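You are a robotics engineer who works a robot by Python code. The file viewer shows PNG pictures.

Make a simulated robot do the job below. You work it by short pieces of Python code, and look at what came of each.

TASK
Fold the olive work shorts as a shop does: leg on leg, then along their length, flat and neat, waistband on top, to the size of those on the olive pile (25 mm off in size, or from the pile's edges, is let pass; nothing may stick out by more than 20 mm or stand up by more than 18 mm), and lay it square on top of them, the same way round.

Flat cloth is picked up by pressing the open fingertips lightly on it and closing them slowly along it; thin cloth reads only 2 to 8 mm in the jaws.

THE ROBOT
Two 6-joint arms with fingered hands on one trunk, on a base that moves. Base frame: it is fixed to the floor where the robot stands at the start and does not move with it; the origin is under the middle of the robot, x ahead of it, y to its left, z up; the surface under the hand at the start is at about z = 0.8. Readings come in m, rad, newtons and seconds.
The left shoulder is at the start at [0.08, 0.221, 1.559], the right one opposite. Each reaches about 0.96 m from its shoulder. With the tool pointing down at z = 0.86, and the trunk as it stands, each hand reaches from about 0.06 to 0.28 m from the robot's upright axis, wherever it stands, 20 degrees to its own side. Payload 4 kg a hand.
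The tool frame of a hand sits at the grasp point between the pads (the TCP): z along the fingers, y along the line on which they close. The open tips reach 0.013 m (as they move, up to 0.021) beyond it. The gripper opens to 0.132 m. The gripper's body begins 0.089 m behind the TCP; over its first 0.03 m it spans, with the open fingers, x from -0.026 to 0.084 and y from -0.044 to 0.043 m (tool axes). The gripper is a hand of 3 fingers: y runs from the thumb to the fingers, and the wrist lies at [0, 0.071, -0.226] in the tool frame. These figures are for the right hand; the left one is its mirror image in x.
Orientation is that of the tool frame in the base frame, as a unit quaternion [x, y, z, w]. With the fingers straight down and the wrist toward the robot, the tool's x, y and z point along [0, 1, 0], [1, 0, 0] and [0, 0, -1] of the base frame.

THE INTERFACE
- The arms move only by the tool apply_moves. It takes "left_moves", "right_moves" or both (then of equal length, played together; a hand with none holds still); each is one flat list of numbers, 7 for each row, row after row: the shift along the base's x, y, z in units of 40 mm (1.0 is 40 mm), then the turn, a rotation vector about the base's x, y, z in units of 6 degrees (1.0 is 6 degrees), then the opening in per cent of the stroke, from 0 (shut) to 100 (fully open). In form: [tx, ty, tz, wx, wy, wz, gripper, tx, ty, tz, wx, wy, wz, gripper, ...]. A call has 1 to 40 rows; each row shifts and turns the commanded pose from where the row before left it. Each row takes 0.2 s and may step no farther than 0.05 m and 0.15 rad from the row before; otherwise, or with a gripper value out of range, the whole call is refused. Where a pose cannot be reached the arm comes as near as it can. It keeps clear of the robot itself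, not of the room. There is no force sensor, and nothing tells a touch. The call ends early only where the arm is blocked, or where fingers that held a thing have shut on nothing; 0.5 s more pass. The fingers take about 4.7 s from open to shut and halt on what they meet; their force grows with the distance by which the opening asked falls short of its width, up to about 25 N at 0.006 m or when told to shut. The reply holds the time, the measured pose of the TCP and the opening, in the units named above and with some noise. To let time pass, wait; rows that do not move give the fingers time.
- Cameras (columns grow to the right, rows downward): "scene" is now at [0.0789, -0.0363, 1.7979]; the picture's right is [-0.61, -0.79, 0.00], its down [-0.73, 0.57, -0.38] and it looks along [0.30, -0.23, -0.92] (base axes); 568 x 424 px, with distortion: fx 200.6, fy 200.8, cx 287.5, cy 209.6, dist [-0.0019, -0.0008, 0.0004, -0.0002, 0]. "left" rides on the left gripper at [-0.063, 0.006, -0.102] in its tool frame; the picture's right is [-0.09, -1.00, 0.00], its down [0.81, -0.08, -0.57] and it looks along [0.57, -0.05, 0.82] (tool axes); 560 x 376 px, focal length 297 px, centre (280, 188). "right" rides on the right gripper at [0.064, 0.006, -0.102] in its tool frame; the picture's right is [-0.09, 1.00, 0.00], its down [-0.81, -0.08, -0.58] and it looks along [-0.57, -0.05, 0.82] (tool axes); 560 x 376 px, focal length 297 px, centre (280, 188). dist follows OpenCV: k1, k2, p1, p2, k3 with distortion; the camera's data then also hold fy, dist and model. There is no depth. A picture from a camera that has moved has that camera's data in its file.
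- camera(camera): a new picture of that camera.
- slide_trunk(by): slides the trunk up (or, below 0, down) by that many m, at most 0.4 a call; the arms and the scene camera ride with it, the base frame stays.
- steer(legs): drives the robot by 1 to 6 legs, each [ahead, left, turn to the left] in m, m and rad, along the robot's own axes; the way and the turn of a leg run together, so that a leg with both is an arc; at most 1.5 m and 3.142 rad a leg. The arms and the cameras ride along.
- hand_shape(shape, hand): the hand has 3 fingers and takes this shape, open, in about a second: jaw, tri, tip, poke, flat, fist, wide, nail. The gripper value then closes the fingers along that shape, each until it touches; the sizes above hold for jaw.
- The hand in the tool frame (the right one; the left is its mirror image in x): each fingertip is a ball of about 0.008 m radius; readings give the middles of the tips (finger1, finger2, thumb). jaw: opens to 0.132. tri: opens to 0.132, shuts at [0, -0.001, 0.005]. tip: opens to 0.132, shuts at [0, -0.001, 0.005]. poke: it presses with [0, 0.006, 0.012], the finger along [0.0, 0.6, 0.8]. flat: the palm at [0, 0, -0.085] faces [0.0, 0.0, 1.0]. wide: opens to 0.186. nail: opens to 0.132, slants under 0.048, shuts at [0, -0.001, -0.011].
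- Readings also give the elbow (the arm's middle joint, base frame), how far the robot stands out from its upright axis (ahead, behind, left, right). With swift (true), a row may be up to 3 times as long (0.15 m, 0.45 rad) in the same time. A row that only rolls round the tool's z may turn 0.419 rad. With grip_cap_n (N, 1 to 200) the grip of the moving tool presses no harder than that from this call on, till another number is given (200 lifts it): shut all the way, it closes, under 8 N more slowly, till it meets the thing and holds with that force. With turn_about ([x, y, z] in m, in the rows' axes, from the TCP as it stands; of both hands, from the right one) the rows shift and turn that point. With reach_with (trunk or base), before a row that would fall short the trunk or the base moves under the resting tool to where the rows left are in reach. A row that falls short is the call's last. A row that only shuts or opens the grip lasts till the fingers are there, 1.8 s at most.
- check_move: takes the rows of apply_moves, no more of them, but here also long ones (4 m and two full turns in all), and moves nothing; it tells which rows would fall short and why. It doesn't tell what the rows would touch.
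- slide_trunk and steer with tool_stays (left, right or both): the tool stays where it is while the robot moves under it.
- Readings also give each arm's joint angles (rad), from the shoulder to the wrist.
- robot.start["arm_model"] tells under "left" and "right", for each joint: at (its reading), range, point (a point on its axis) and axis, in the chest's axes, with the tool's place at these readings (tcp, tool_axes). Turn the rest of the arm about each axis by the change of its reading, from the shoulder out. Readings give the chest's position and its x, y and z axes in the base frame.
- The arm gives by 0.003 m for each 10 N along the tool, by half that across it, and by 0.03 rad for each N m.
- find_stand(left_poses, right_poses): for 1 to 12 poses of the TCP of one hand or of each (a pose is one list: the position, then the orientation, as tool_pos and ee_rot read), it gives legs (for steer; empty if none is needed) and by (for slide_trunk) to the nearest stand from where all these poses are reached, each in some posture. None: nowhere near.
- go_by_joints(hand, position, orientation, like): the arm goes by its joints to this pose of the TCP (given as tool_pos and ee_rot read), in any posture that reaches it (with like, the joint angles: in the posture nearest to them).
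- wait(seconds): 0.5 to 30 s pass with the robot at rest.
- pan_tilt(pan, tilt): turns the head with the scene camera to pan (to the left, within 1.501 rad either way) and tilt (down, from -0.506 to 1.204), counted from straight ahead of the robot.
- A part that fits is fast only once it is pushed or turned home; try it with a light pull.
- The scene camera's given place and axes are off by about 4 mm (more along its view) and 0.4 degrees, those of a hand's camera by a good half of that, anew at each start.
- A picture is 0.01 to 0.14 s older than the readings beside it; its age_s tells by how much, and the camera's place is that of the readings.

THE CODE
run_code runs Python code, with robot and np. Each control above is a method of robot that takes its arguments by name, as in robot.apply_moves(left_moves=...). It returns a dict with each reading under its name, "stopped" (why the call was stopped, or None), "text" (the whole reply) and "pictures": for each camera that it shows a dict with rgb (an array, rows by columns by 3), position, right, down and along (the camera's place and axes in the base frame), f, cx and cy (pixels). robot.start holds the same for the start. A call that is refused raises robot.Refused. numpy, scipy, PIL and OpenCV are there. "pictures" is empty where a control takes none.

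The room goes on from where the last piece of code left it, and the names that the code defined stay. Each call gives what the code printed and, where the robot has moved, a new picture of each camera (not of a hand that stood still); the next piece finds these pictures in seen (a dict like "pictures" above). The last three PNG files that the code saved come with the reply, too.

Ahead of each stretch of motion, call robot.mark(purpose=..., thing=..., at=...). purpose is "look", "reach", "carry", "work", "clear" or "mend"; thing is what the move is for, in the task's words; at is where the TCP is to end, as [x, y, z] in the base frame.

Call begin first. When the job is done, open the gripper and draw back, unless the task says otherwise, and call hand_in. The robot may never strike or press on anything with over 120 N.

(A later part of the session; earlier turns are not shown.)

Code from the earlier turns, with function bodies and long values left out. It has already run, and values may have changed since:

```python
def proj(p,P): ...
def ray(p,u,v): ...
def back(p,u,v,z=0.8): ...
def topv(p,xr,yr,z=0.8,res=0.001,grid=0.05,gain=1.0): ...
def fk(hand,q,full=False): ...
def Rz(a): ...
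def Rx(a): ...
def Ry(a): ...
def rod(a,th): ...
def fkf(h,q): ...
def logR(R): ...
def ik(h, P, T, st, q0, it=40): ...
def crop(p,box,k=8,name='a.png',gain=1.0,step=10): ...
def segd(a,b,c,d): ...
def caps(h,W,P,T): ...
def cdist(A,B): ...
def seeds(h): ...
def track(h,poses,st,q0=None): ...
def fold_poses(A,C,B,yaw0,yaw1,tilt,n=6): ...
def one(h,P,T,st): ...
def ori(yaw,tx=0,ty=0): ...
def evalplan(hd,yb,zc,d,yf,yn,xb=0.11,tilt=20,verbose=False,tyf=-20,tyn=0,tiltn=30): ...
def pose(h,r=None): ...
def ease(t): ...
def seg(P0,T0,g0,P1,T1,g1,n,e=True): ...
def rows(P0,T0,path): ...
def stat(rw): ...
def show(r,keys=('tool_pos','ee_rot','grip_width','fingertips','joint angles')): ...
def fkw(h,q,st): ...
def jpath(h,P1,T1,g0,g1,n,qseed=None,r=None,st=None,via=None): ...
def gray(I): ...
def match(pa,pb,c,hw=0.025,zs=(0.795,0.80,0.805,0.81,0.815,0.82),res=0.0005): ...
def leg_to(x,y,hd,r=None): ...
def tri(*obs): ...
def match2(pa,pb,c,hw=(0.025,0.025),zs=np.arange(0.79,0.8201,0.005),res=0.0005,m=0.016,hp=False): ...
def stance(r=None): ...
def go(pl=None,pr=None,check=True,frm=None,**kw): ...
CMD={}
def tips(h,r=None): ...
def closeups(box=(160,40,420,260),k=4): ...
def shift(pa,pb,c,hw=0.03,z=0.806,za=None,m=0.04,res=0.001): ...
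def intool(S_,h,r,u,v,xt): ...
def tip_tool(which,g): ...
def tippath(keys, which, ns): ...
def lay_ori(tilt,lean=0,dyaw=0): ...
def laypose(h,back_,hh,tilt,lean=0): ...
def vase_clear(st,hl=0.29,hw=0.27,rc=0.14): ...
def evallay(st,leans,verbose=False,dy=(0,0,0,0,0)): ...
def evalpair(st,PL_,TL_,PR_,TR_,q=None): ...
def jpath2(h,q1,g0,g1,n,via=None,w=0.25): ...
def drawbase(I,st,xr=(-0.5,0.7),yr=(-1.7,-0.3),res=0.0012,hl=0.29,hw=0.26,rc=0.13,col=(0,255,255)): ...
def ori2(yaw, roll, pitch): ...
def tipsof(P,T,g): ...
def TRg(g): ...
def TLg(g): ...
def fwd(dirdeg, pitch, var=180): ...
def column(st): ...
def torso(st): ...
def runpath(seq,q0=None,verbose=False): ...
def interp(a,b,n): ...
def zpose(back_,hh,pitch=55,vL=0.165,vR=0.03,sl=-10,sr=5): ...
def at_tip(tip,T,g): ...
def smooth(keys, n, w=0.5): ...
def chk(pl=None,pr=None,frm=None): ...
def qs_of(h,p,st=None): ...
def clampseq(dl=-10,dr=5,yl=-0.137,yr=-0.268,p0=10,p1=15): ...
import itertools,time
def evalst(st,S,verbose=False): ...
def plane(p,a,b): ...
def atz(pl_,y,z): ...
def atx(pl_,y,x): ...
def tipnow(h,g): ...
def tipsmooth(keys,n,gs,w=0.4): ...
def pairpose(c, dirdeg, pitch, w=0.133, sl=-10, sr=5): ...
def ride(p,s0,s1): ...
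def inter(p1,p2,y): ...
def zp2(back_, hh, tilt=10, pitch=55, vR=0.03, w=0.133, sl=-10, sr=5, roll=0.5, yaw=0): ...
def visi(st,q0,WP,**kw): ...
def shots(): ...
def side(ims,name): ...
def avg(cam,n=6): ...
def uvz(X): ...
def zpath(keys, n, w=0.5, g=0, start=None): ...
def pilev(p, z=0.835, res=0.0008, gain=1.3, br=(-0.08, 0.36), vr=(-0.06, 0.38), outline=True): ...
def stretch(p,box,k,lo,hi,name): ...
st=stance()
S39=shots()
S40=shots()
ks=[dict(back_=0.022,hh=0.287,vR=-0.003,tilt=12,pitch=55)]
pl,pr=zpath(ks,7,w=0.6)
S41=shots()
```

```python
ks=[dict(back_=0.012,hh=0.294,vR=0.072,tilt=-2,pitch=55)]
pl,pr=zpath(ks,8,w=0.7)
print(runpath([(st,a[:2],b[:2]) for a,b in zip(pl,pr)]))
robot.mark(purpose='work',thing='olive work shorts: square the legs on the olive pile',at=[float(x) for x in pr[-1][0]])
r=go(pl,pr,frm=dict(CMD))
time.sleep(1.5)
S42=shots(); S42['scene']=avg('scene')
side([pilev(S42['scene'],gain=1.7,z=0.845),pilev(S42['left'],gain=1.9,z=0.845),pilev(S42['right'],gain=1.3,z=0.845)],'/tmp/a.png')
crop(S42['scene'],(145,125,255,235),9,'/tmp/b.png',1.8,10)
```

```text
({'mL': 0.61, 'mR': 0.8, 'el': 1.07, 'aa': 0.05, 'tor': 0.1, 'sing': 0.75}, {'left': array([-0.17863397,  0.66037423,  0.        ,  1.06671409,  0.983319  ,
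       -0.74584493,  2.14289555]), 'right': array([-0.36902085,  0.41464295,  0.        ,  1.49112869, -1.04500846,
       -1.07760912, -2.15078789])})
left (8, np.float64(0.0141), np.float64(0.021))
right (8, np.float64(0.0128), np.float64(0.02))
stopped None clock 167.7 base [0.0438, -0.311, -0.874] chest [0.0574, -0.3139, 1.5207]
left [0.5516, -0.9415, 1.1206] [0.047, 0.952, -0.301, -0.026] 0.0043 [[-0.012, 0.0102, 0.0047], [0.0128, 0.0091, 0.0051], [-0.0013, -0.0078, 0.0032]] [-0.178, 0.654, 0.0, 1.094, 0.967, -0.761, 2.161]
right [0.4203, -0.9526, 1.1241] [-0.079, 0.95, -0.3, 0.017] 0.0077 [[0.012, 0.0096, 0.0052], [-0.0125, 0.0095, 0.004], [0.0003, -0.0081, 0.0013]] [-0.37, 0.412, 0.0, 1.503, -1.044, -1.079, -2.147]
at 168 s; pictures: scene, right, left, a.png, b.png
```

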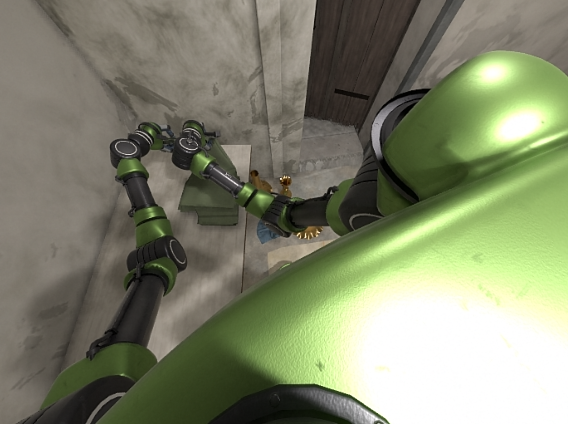

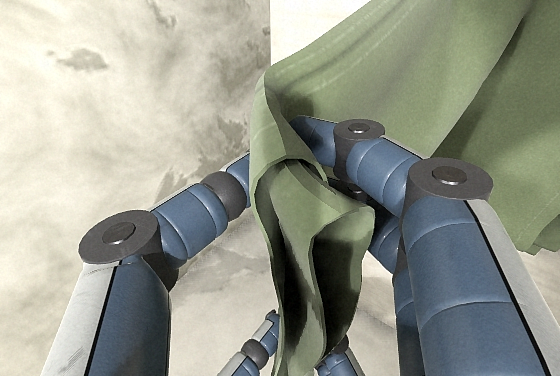

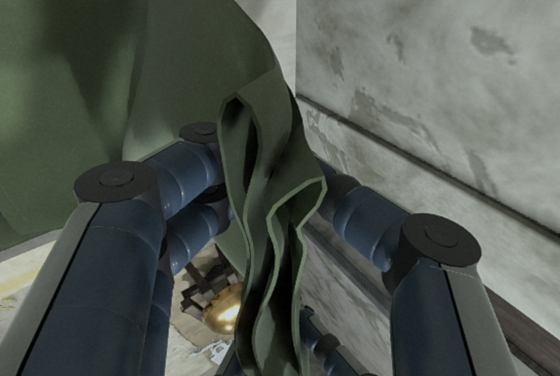

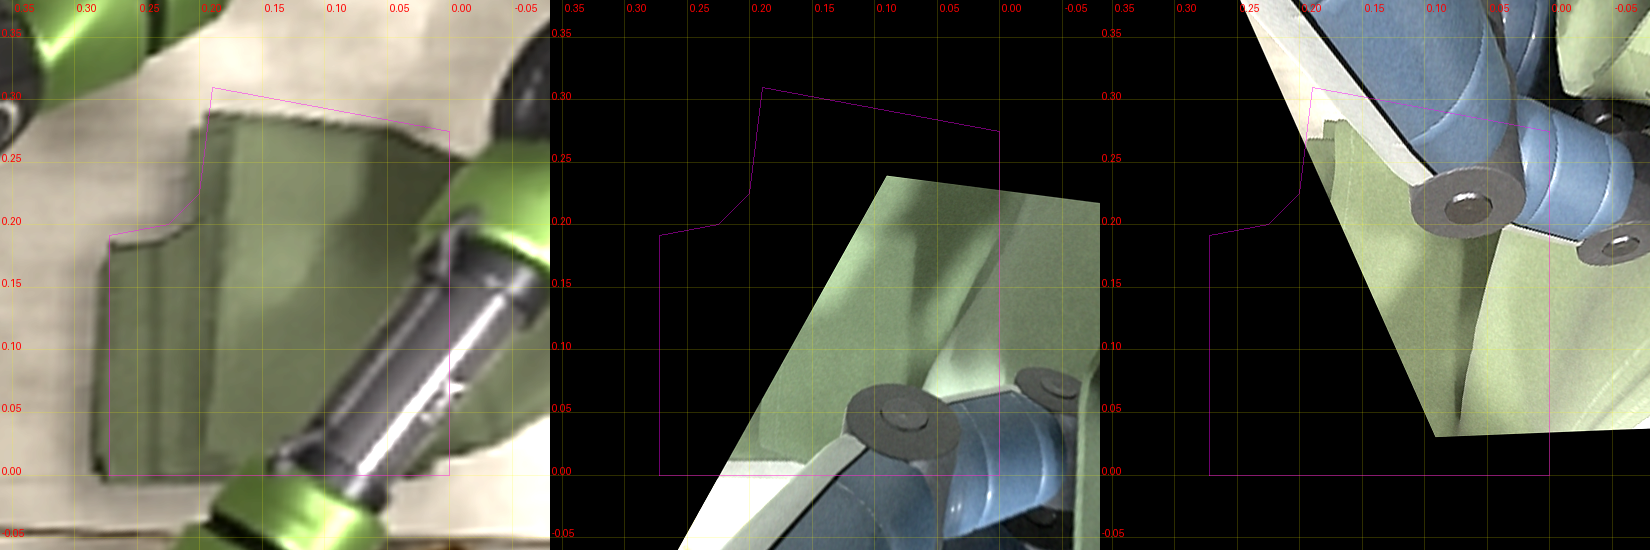

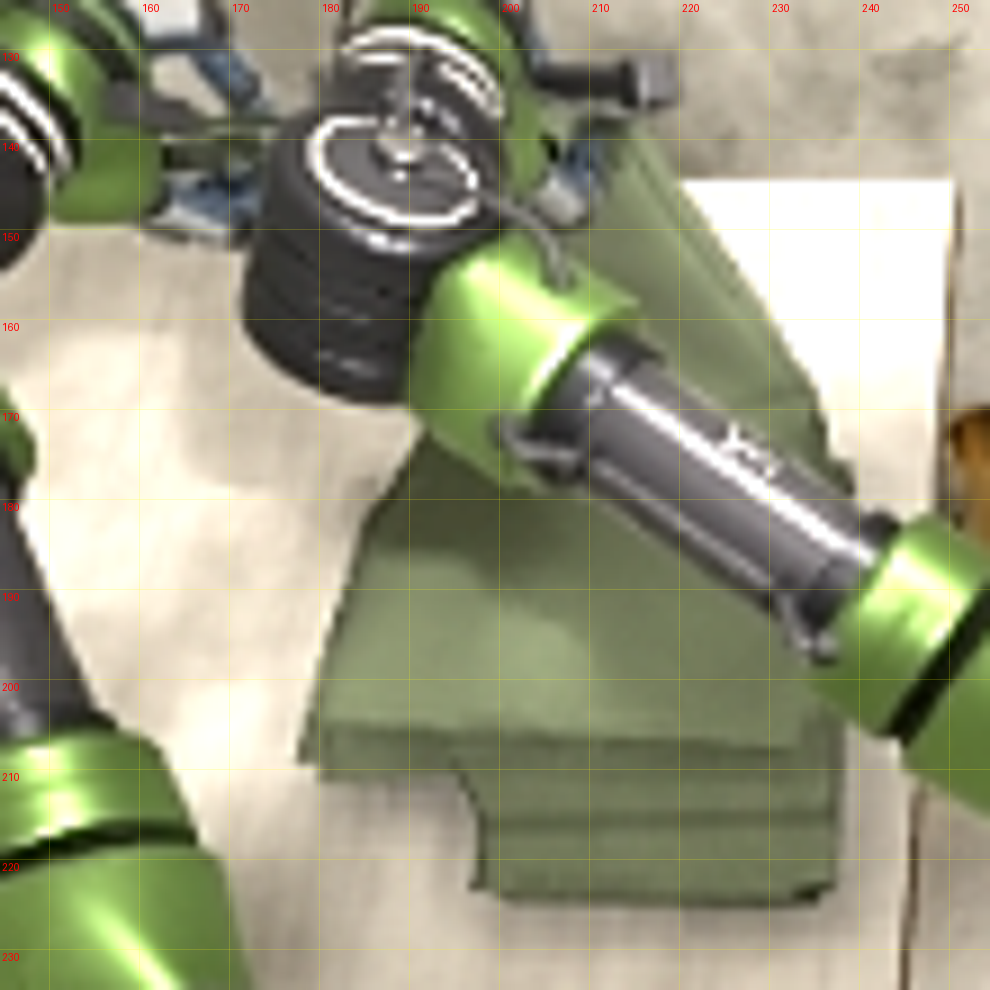

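```python
ks=[dict(back_=-0.025,hh=0.305,vR=0.085,tilt=-6,pitch=55)]
pl,pr=zpath(ks,6,w=0.7)
print(runpath([(st,a[:2],b[:2]) for a,b in zip(pl,pr)]))
robot.mark(purpose='work',thing='olive work shorts: square the legs on the olive pile',at=[float(x) for x in pr[-1][0]])
r=go(pl,pr,frm=dict(CMD))
time.sleep(1.5)
S43=shots(); S43['scene']=avg('scene')
side([pilev(S43['scene'],gain=1.7,z=0.845),pilev(S43['left'],gain=1.9,z=0.845),pilev(S43['right'],gain=1.3,z=0.845)],'/tmp/a.png')
crop(S43['scene'],(145,125,255,235),9,'/tmp/b.png',1.8,10)
```

```text
({'mL': 0.73, 'mR': 0.83, 'el': 0.76, 'aa': 0.05, 'tor': 0.13, 'sing': 0.68}, {'left': array([-0.1790505 ,  0.82812423,  0.        ,  0.76261903,  1.13498656,
       -0.68342698,  1.98387724]), 'right': array([-0.33105521,  0.52057787,  0.        ,  1.35491538, -1.04044037,
       -1.04047356, -2.17379525])})
left (6, np.float64(0.0088), np.float64(0.008))
right (6, np.float64(0.0088), np.float64(0.008))
stopped None clock 169.6 base [0.0438, -0.311, -0.874] chest [0.0574, -0.314, 1.5208]
left [0.5661, -0.978, 1.1219] [0.039, 0.952, -0.301, -0.04] 0.0043 [[-0.012, 0.0102, 0.0047], [0.0128, 0.0091, 0.0051], [-0.0013, -0.0078, 0.0032]] [-0.183, 0.813, 0.0, 0.81, 1.091, -0.693, 2.028]
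right [0.4356, -0.9884, 1.1346] [-0.084, 0.951, -0.299, -0.001] 0.0077 [[0.012, 0.0096, 0.0052], [-0.0125, 0.0095, 0.004], [0.0003, -0.0081, 0.0013]] [-0.332, 0.518, 0.0, 1.368, -1.037, -1.045, -2.173]
at 170 s; pictures: scene, right, left, a.png, b.png
```

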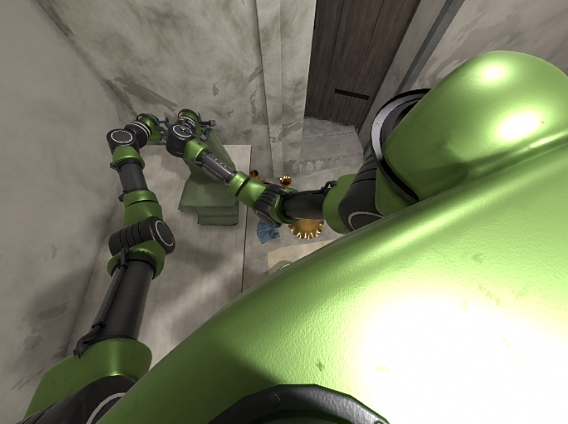

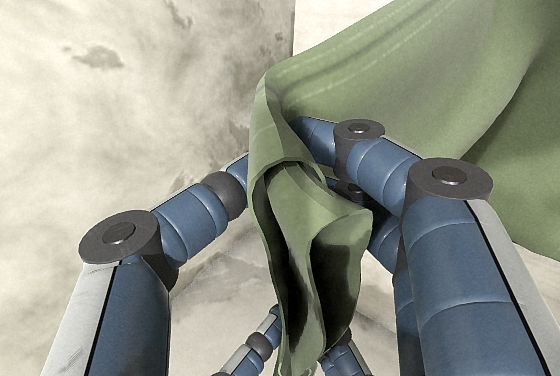

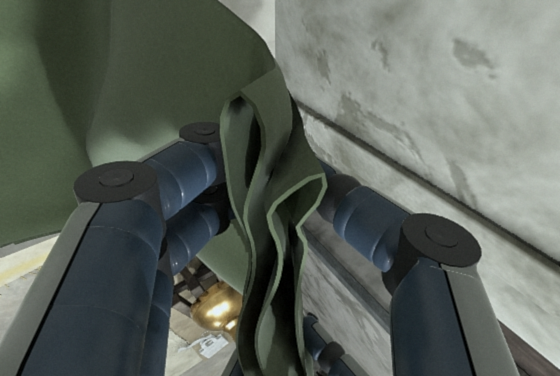

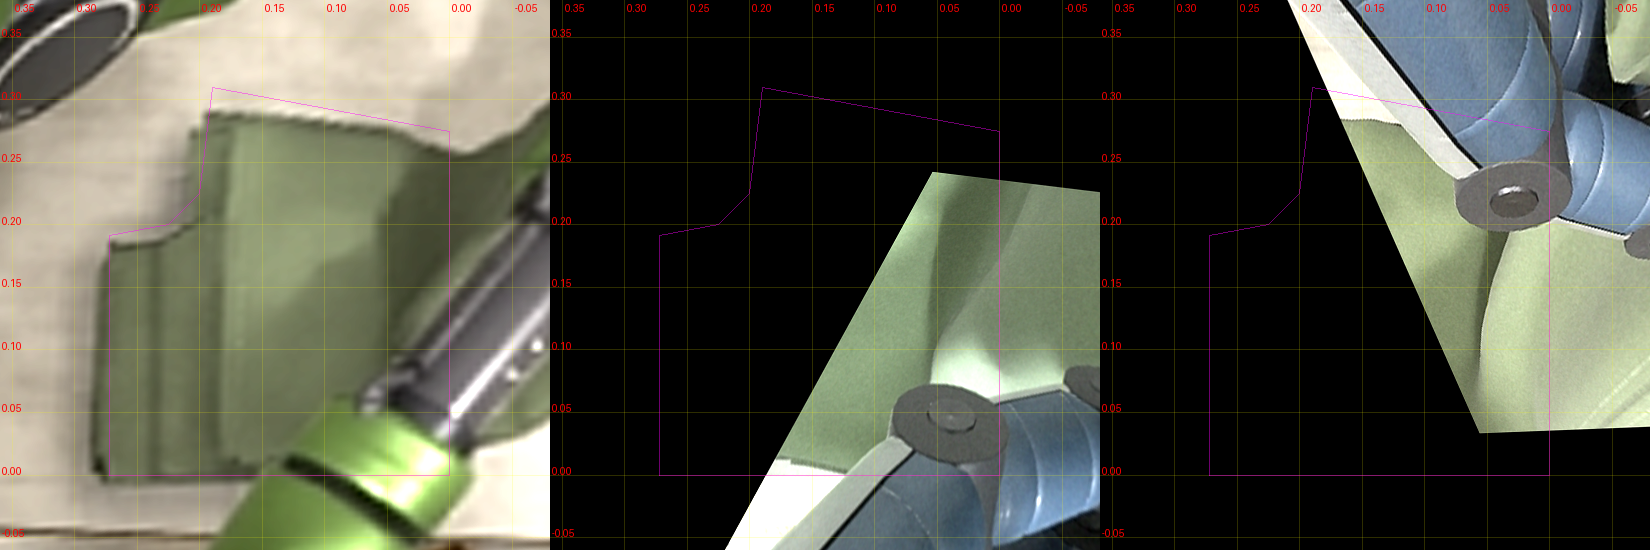

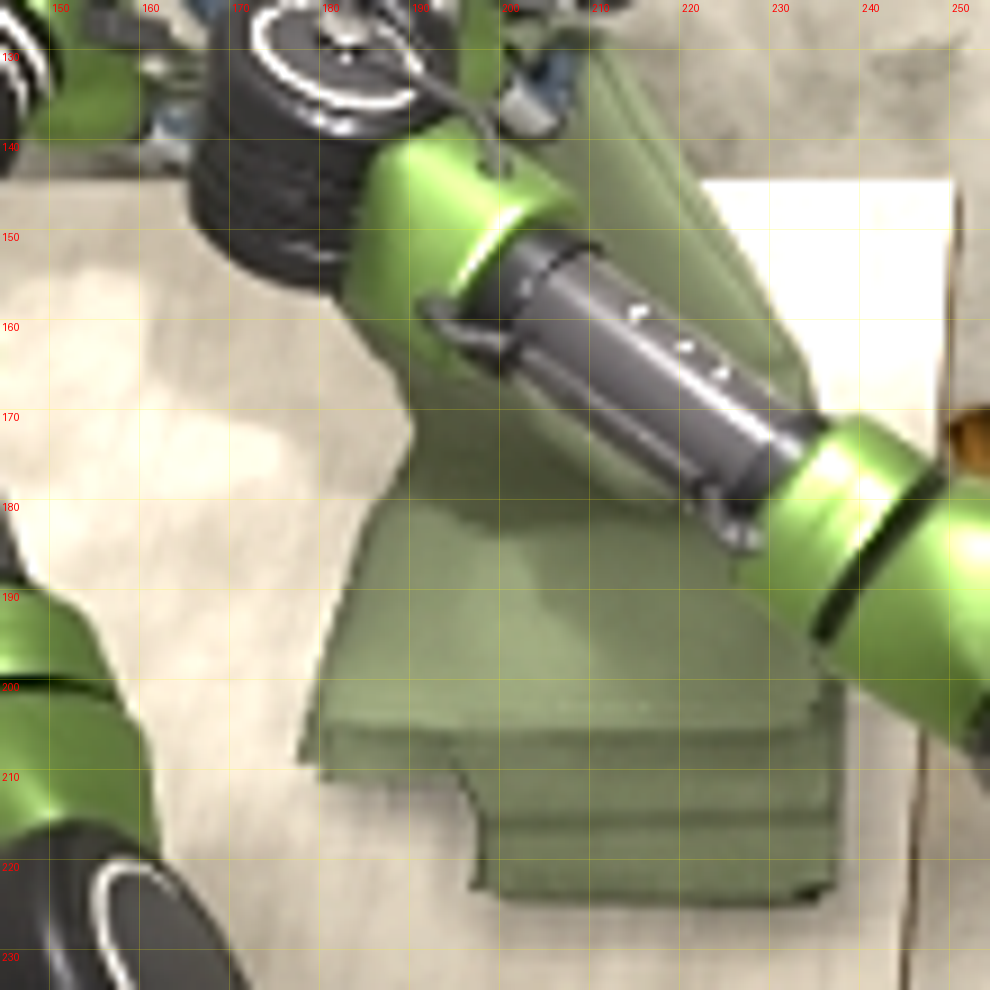

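```python
ks=[dict(back_=0.05,hh=0.345,vR=0.078,tilt=-3),dict(back_=0.125,hh=0.42,vR=0.075,tilt=0,pitch=56),dict(back_=0.195,hh=0.483,vR=0.076,tilt=1,pitch=58),dict(back_=0.295,hh=0.495,vR=0.076,tilt=1,pitch=62),dict(back_=0.362,hh=0.452,vR=0.076,tilt=1,pitch=64)]
pl,pr=zpath(ks,24,w=0.8)
print(runpath([(st,a[:2],b[:2]) for a,b in zip(pl,pr)]))
robot.mark(purpose='mend',thing='olive work shorts: lift the legs to lay them nearer the pile\'s edges',at=[float(x) for x in pr[-1][0]])
r=go(pl,pr,frm=dict(CMD))
time.sleep(3.5)
S44=shots(); S44['scene']=avg('scene')
kw=dict(z=0.83,br=(0.05,0.49))
side([pilev(S44['scene'],gain=1.7,**kw),pilev(S44['left'],gain=1.9,**kw),pilev(S44['right'],gain=1.3,**kw)],'/tmp/a.png')
```

```text
({'mL': 0.2, 'mR': 0.1, 'el': 0.83, 'aa': 0.04, 'tor': 0.04, 'sing': 0.7}, {'left': array([ 0.23699925,  0.29170958,  0.        ,  2.36516396,  0.9127264 ,
       -1.7152688 ,  2.71733805]), 'right': array([-1.03794381,  0.47376573,  0.        ,  2.02347248, -1.30856396,
       -1.90248644, -2.44416133])})
left (24, np.float64(0.028), np.float64(0.018))
right (24, np.float64(0.0274), np.float64(0.018))
stopped None clock 175.3 base [0.0438, -0.3111, -0.874] chest [0.057, -0.3124, 1.5208]
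left [0.5299, -0.592, 1.2856] [0.05, 0.973, -0.226, -0.007] 0.0043 [[-0.012, 0.0102, 0.0047], [0.0128, 0.0091, 0.0051], [-0.0013, -0.0078, 0.0032]] [0.234, 0.297, 0.0, 2.381, 0.909, -1.723, 2.723]
right [0.399, -0.6032, 1.2821] [-0.077, 0.971, -0.226, 0.022] 0.0077 [[0.012, 0.0096, 0.0052], [-0.0125, 0.0095, 0.004], [0.0003, -0.0081, 0.0013]] [-1.04, 0.473, 0.0, 2.03, -1.314, -1.899, -2.442]
at 179 s; pictures: scene, right, left, a.png
```

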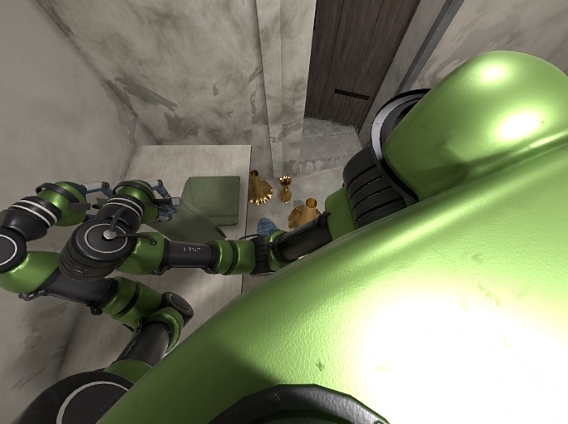

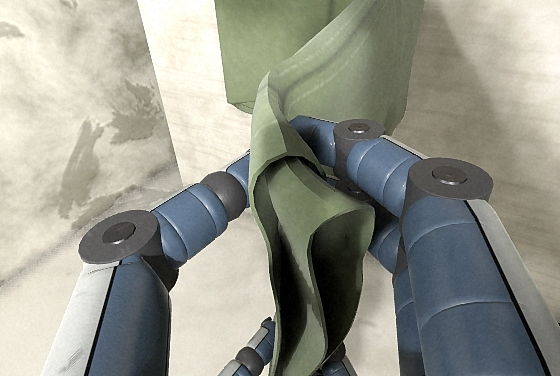

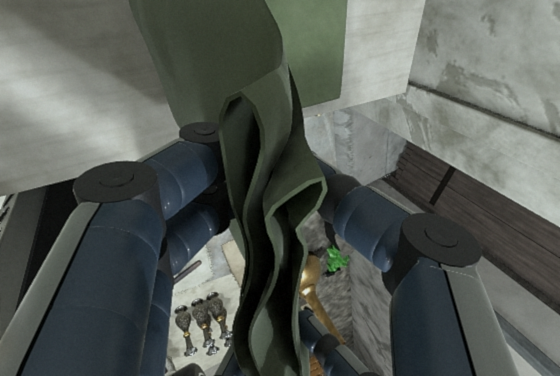

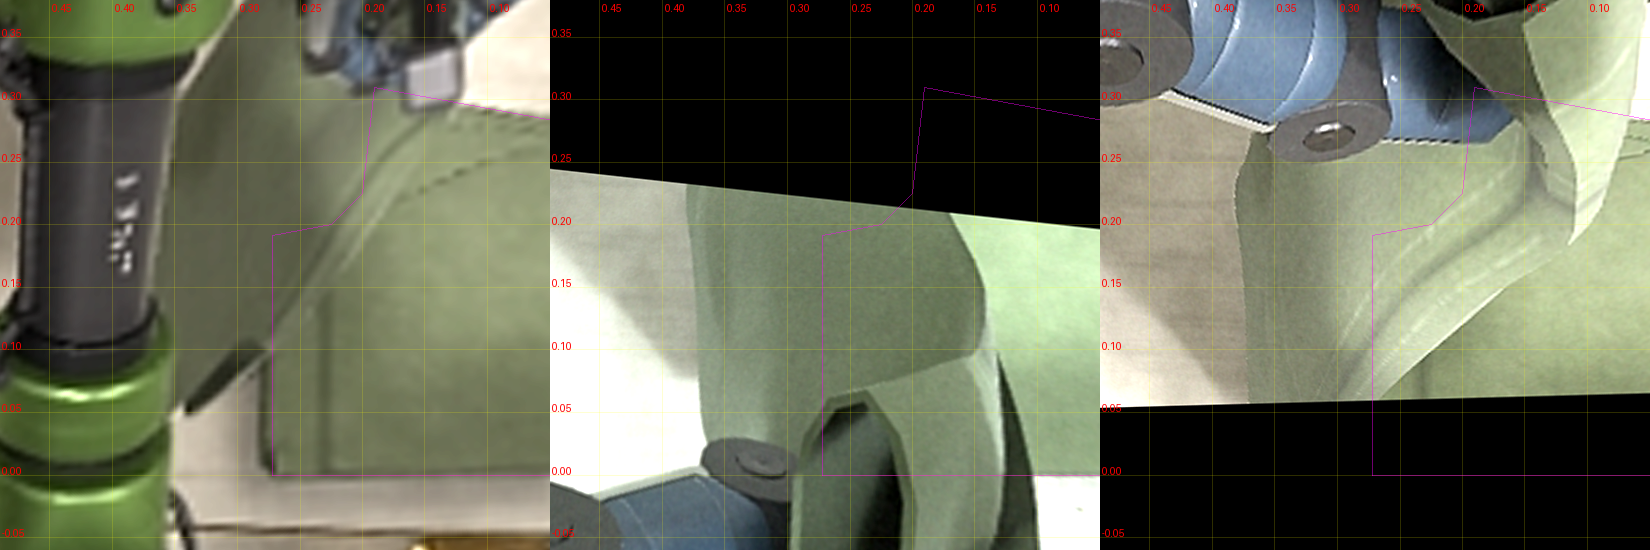

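```python
ks=[dict(back_=0.31,hh=0.436,vR=0.076,tilt=1,pitch=63),dict(back_=0.26,hh=0.42,vR=0.074,tilt=1.5,pitch=61),dict(back_=0.205,hh=0.405,vR=0.068,tilt=3,pitch=59),dict(back_=0.15,hh=0.395,vR=0.056,tilt=5.5,pitch=57),dict(back_=0.11,hh=0.385,vR=0.034,tilt=12,pitch=55)]
pl,pr=zpath(ks,18,w=0.6)
print(runpath([(st,a[:2],b[:2]) for a,b in zip(pl,pr)]))
robot.mark(purpose='work',thing='olive work shorts: lay the legs on the olive pile',at=[float(x) for x in pr[-1][0]])
r=go(pl,pr,frm=dict(CMD))
time.sleep(1.5)
S45=shots(); S45['scene']=avg('scene')
side([pilev(S45['scene'],gain=1.7,z=0.845),pilev(S45['left'],gain=1.9,z=0.845),pilev(S45['right'],gain=1.3,z=0.845)],'/tmp/a.png')
side([pilev(S39['scene'],gain=1.7,z=0.845),pilev(S39['left'],gain=1.9,z=0.845),pilev(S39['right'],gain=1.3,z=0.845)],'/tmp/b.png')
```

```text
({'mL': 0.21, 'mR': 0.12, 'el': 1.79, 'aa': 0.04, 'tor': 0.04, 'sing': 1.1}, {'left': array([-0.20054785,  0.4646395 ,  0.        ,  1.79386437,  0.61891547,
       -1.10382597,  2.55004142]), 'right': array([-0.49101289,  0.26992311,  0.        ,  1.99063251, -0.99747097,
       -1.32406634, -2.30090688])})
left (18, np.float64(0.0192), np.float64(0.019))
right (18, np.float64(0.0194), np.float64(0.021))
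stopped None clock 183.0 base [0.0438, -0.3111, -0.874] chest [0.0566, -0.3136, 1.5208]
left [0.5033, -0.8473, 1.2435] [0.064, 0.954, -0.292, 0.034] 0.0043 [[-0.012, 0.0102, 0.0047], [0.0128, 0.0091, 0.0051], [-0.0013, -0.0078, 0.0032]] [-0.204, 0.466, 0.0, 1.806, 0.611, -1.117, 2.553]
right [0.375, -0.8577, 1.2149] [-0.062, 0.949, -0.3, 0.074] 0.0082 [[0.012, 0.0096, 0.0052], [-0.0125, 0.0095, 0.004], [0.0003, -0.0081, 0.0013]] [-0.492, 0.267, 0.0, 1.998, -1.0, -1.321, -2.297]
at 183 s; pictures: scene, right, left, a.png, b.png
```

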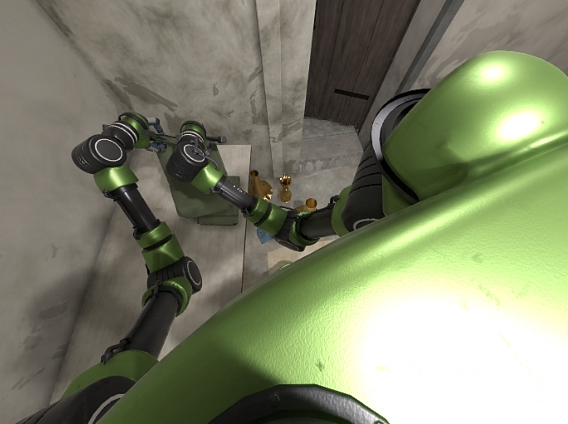

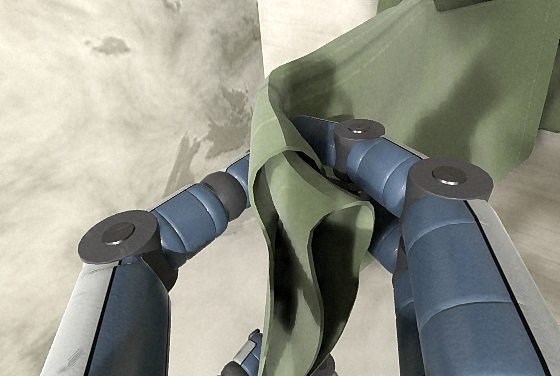

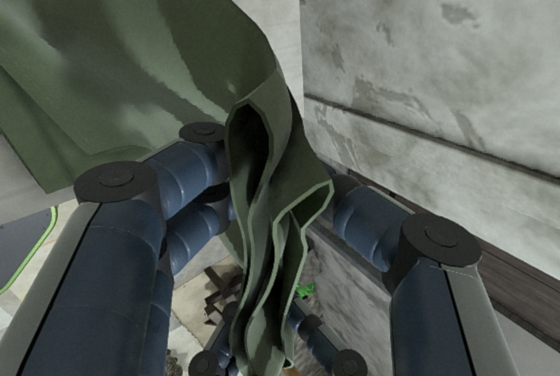

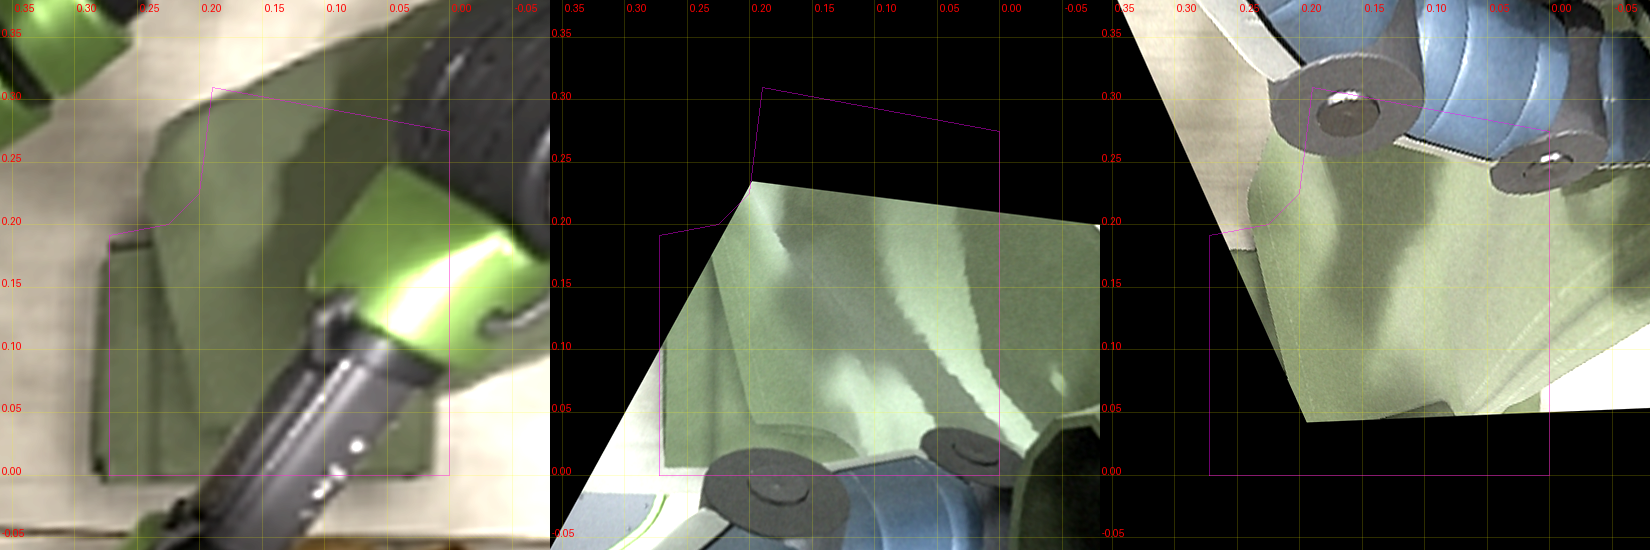

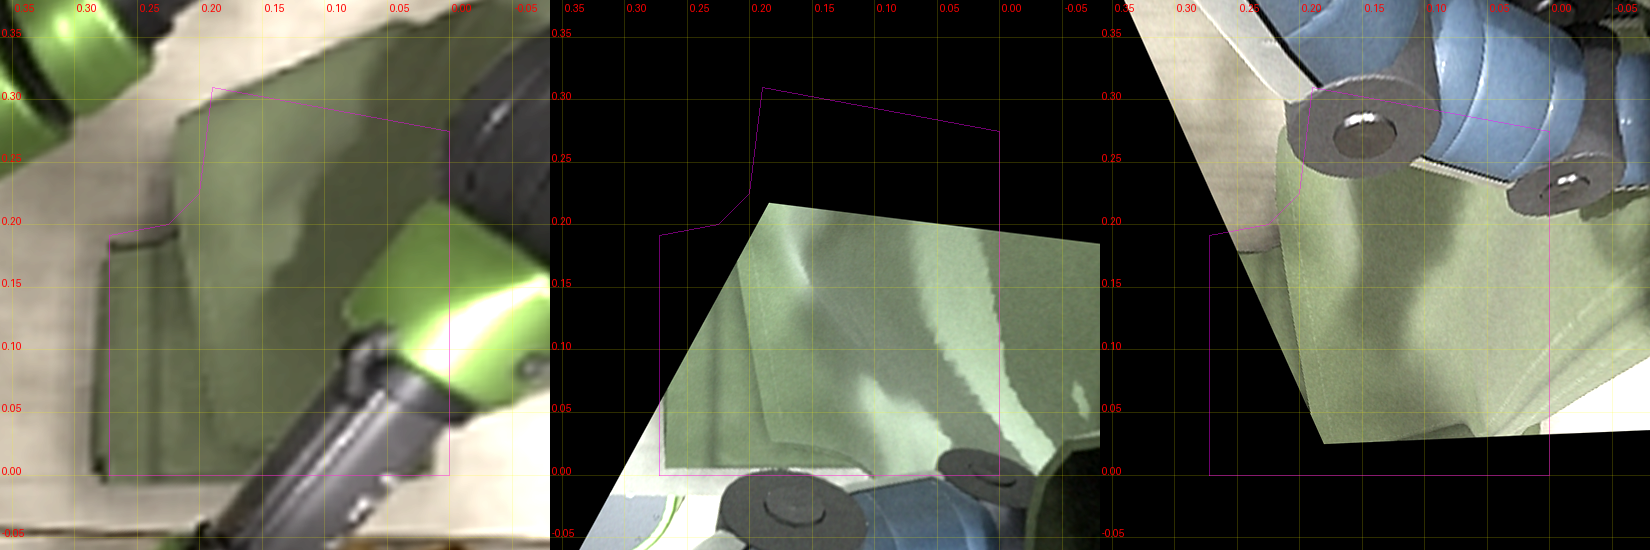

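```python
ks=[dict(back_=0.088,hh=0.361,vR=0.013,tilt=13.5,pitch=55),dict(back_=0.071,hh=0.34,vR=-0.008,tilt=14.5,pitch=55)]
pl,pr=zpath(ks,7,w=0.6)
robot.mark(purpose='work',thing='olive work shorts: lay the legs square on the olive pile',at=[float(x) for x in pr[-1][0]])
r=go(pl,pr,frm=dict(CMD))
time.sleep(1.5)
S46=shots(); S46['scene']=avg('scene')
side([pilev(S46['scene'],gain=1.7,z=0.845),pilev(S46['left'],gain=1.9,z=0.845),pilev(S46['right'],gain=1.3,z=0.845)],'/tmp/a.png')
crop(S46['scene'],(145,125,255,235),9,'/tmp/b.png',1.8,10)
```

```text
left (7, np.float64(0.0128), np.float64(0.005))
right (7, np.float64(0.0133), np.float64(0.005))
stopped None clock 185.4 base [0.0438, -0.3111, -0.874] chest [0.0562, -0.3135, 1.5208]
left [0.4629, -0.8888, 1.2043] [0.067, 0.952, -0.294, 0.043] 0.0043 [[-0.012, 0.0102, 0.0047], [0.0128, 0.0091, 0.0051], [-0.0013, -0.0078, 0.0032]] [-0.316, 0.456, 0.0, 1.689, 0.536, -0.953, 2.543]
right [0.3363, -0.8992, 1.1697] [-0.059, 0.948, -0.3, 0.084] 0.0082 [[0.012, 0.0096, 0.0052], [-0.0125, 0.0095, 0.004], [0.0003, -0.0081, 0.0013]] [-0.358, 0.159, 0.0, 1.993, -0.927, -1.162, -2.244]
at 186 s; pictures: scene, right, left, a.png, b.png
```

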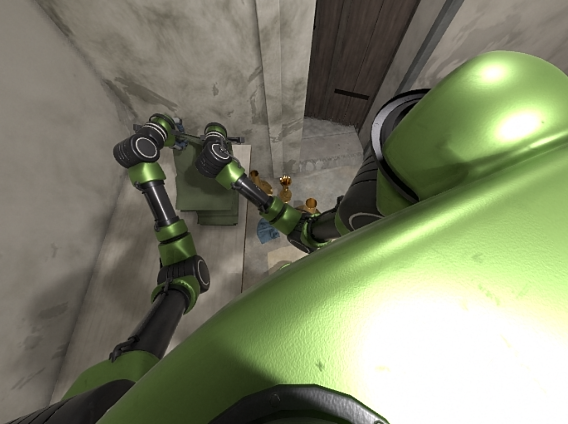

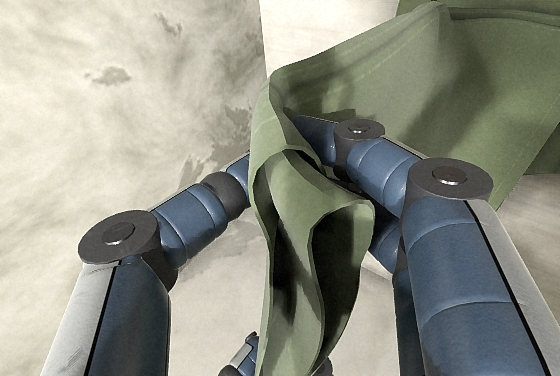

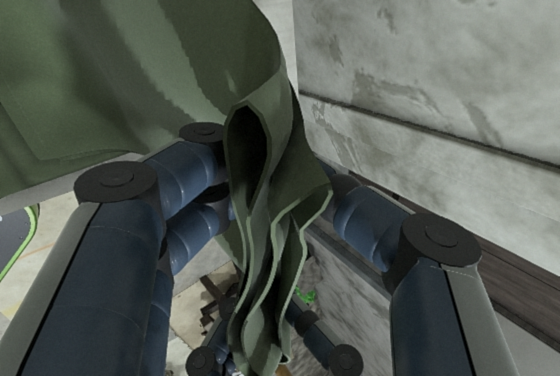

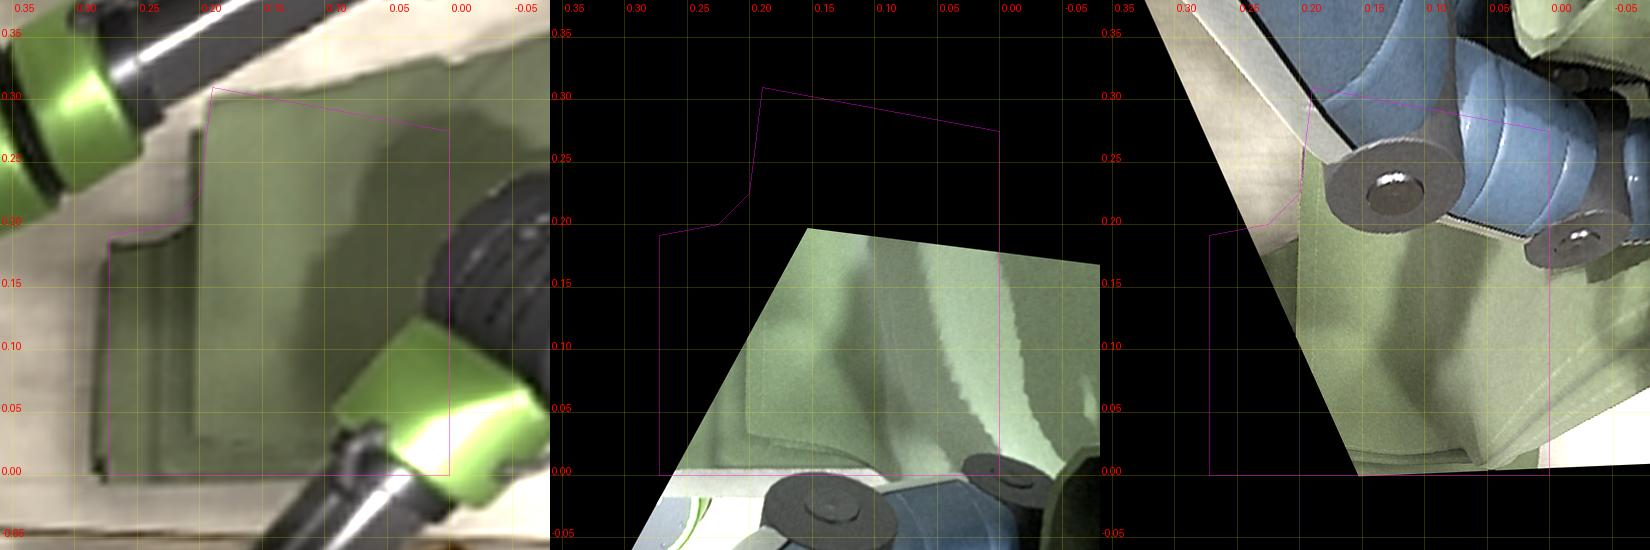

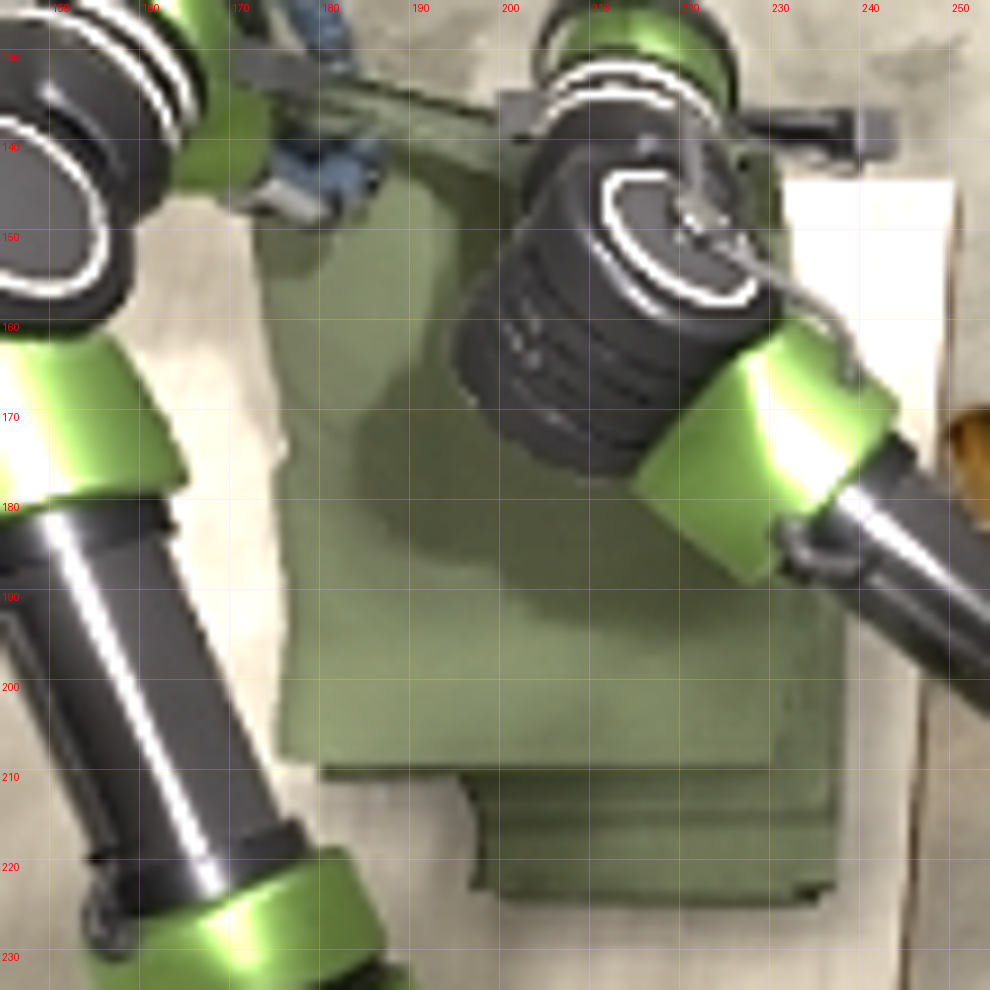

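```python
ks=[dict(back_=0.046,hh=0.298,vR=0.008,tilt=11),dict(back_=0.034,hh=0.268,vR=0.016,tilt=8.5),dict(back_=0.055,hh=0.238,vR=0.021,tilt=6),dict(back_=0.108,hh=0.203,vR=0.024,tilt=4),dict(back_=0.166,hh=0.149,vR=0.026,tilt=2),dict(back_=0.208,hh=0.088,vR=0.027,tilt=0.7),dict(back_=0.23,hh=0.04,vR=0.027,tilt=0)]
pl,pr=zpath(ks,26,w=0.5)
for a,b in zip(pl,pr): print(uvz(a[0]),uvz(b[0]))
print(runpath([(st,a[:2],b[:2]) for a,b in zip(pl,pr)]))
robot.mark(purpose='work',thing='olive work shorts: fold the waist part over the legs, on the olive pile',at=[float(x) for x in pr[-1][0]])
r=go(pl,pr,frm=dict(CMD))
time.sleep(1.5)
S47=shots(); S47['scene']=avg('scene')
side([pilev(S47['scene'],gain=1.7,z=0.855),pilev(S47['left'],gain=1.9,z=0.855),pilev(S47['right'],gain=1.3,z=0.855)],'/tmp/a.png')
crop(S47['scene'],(155,145,265,255),9,'/tmp/b.png',1.8,10)
```

```text
[0.068 0.122 1.197] [ 0.067 -0.006  1.163]
[0.063 0.126 1.187] [ 0.063 -0.003  1.156]
[0.058 0.13  1.177] [5.800e-02 1.000e-03 1.147e+00]
[0.052 0.135 1.165] [0.052 0.005 1.137]
[0.045 0.139 1.151] [0.045 0.009 1.126]
[0.037 0.144 1.135] [0.037 0.012 1.113]
[0.034 0.147 1.119] [0.034 0.016 1.099]
[0.039 0.15  1.102] [0.039 0.018 1.085]
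[0.051 0.153 1.086] [0.051 0.021 1.071]
[0.066 0.154 1.072] [0.066 0.022 1.06 ]
[0.082 0.156 1.061] [0.082 0.023 1.05 ]
[0.098 0.156 1.05 ] [0.098 0.024 1.04 ]
[0.113 0.157 1.038] [0.113 0.024 1.029]
[0.128 0.157 1.025] [0.128 0.025 1.018]
[0.142 0.158 1.011] [0.142 0.025 1.005]
[0.155 0.159 0.997] [0.155 0.026 0.991]
[0.168 0.159 0.982] [0.168 0.026 0.977]
[0.179 0.159 0.967] [0.179 0.026 0.963]
[0.189 0.16  0.952] [0.189 0.027 0.949]
[0.198 0.16  0.938] [0.198 0.027 0.936]
[0.206 0.16  0.924] [0.206 0.027 0.922]
[0.212 0.16  0.911] [0.212 0.027 0.91 ]
[0.218 0.16  0.899] [0.218 0.027 0.898]
[0.223 0.16  0.888] [0.223 0.027 0.887]
[0.227 0.16  0.878] [0.227 0.027 0.878]
[0.23 0.16 0.87] [0.23  0.027 0.87 ]
({'mL': 0.47, 'mR': 0.6, 'el': 1.16, 'aa': 0.05, 'tor': 0.06, 'sing': 0.71}, {'left': array([-0.04721167,  0.09490604,  0.        ,  1.18068864,  1.50469584,
       -0.72130584,  1.42147448]), 'right': array([-0.77774672,  0.1095793 ,  0.        ,  1.16330653, -1.38343471,
       -1.25471526, -1.33746094])})
left (26, np.float64(0.0203), np.float64(0.01))
right (26, np.float64(0.0191), np.float64(0.01))
stopped None clock 191.6 base [0.0438, -0.311, -0.874] chest [0.056, -0.3126, 1.5208]
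left [0.4903, -0.7273, 0.8715] [0.05, 0.952, -0.3, -0.015] 0.0043 [[-0.0122, 0.0094, 0.0049], [0.0128, 0.0091, 0.0051], [-0.0013, -0.0078, 0.0032]] [-0.042, 0.091, 0.0, 1.201, 1.487, -0.73, 1.431]
right [0.359, -0.7386, 0.8704] [-0.076, 0.95, -0.3, 0.026] 0.0082 [[0.012, 0.0096, 0.0052], [-0.0125, 0.0095, 0.004], [0.0003, -0.0081, 0.0013]] [-0.778, 0.115, 0.0, 1.161, -1.388, -1.257, -1.325]
at 192 s; pictures: scene, right, left, a.png, b.png
```

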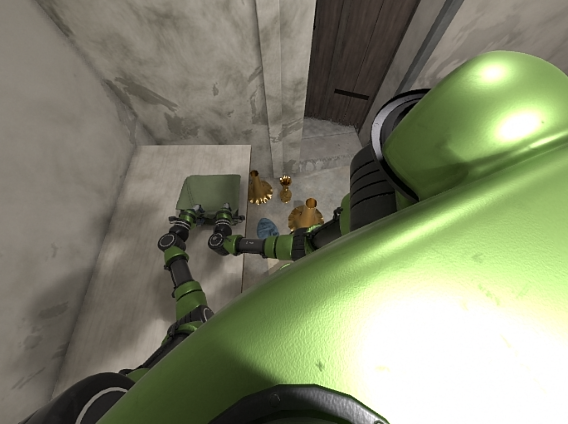

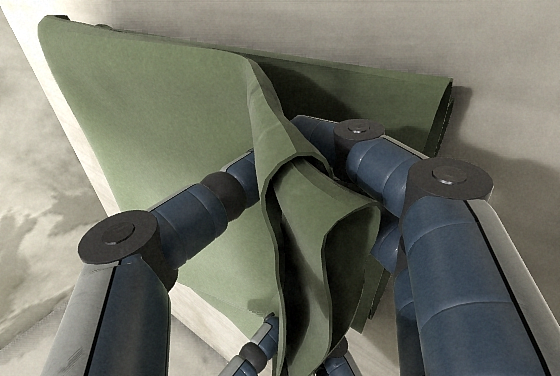

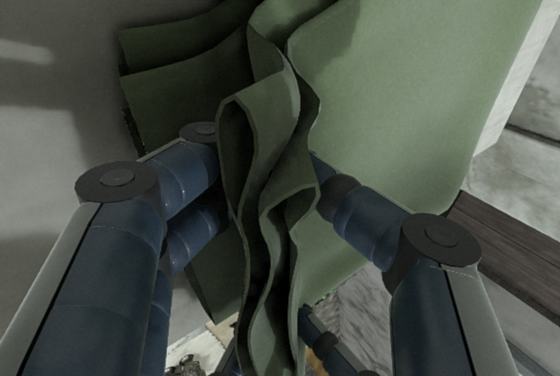

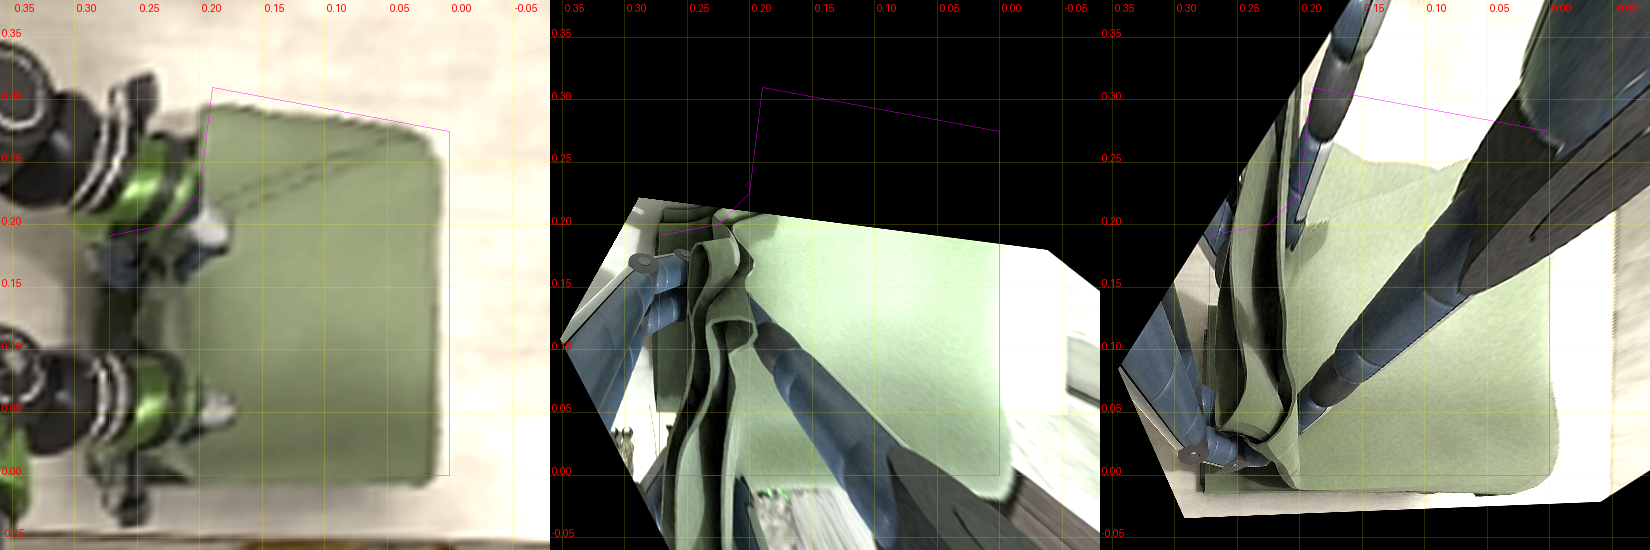

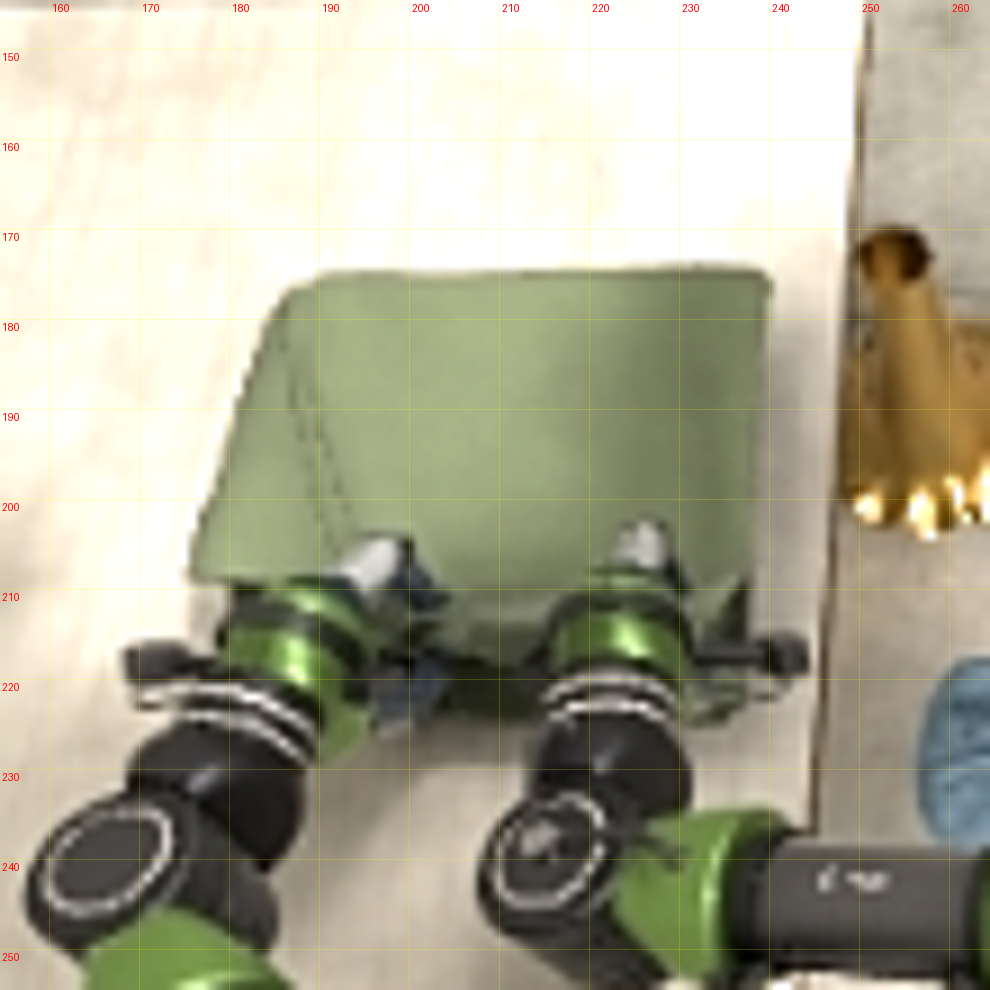

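```python
crop(S47['right'],(0,0,560,376),3,'/tmp/a.png',1.5,40)
crop(S47['left'],(0,0,560,376),3,'/tmp/b.png',2.0,40)
for c in('left','right'): print(c,uvz(S47[c]['position']))
print([uvz(t) for t in tips('left')],[uvz(t) for t in tips('right')])
```

```text
left [0.282 0.23  0.951]
right [ 0.287 -0.043  0.951]
[array([0.233, 0.171, 0.862]), array([0.237, 0.146, 0.862]), array([0.222, 0.157, 0.873])] [array([0.233, 0.013, 0.861]), array([0.236, 0.038, 0.862]), array([0.222, 0.026, 0.874])]
at 192 s; pictures: a.png, b.png
```

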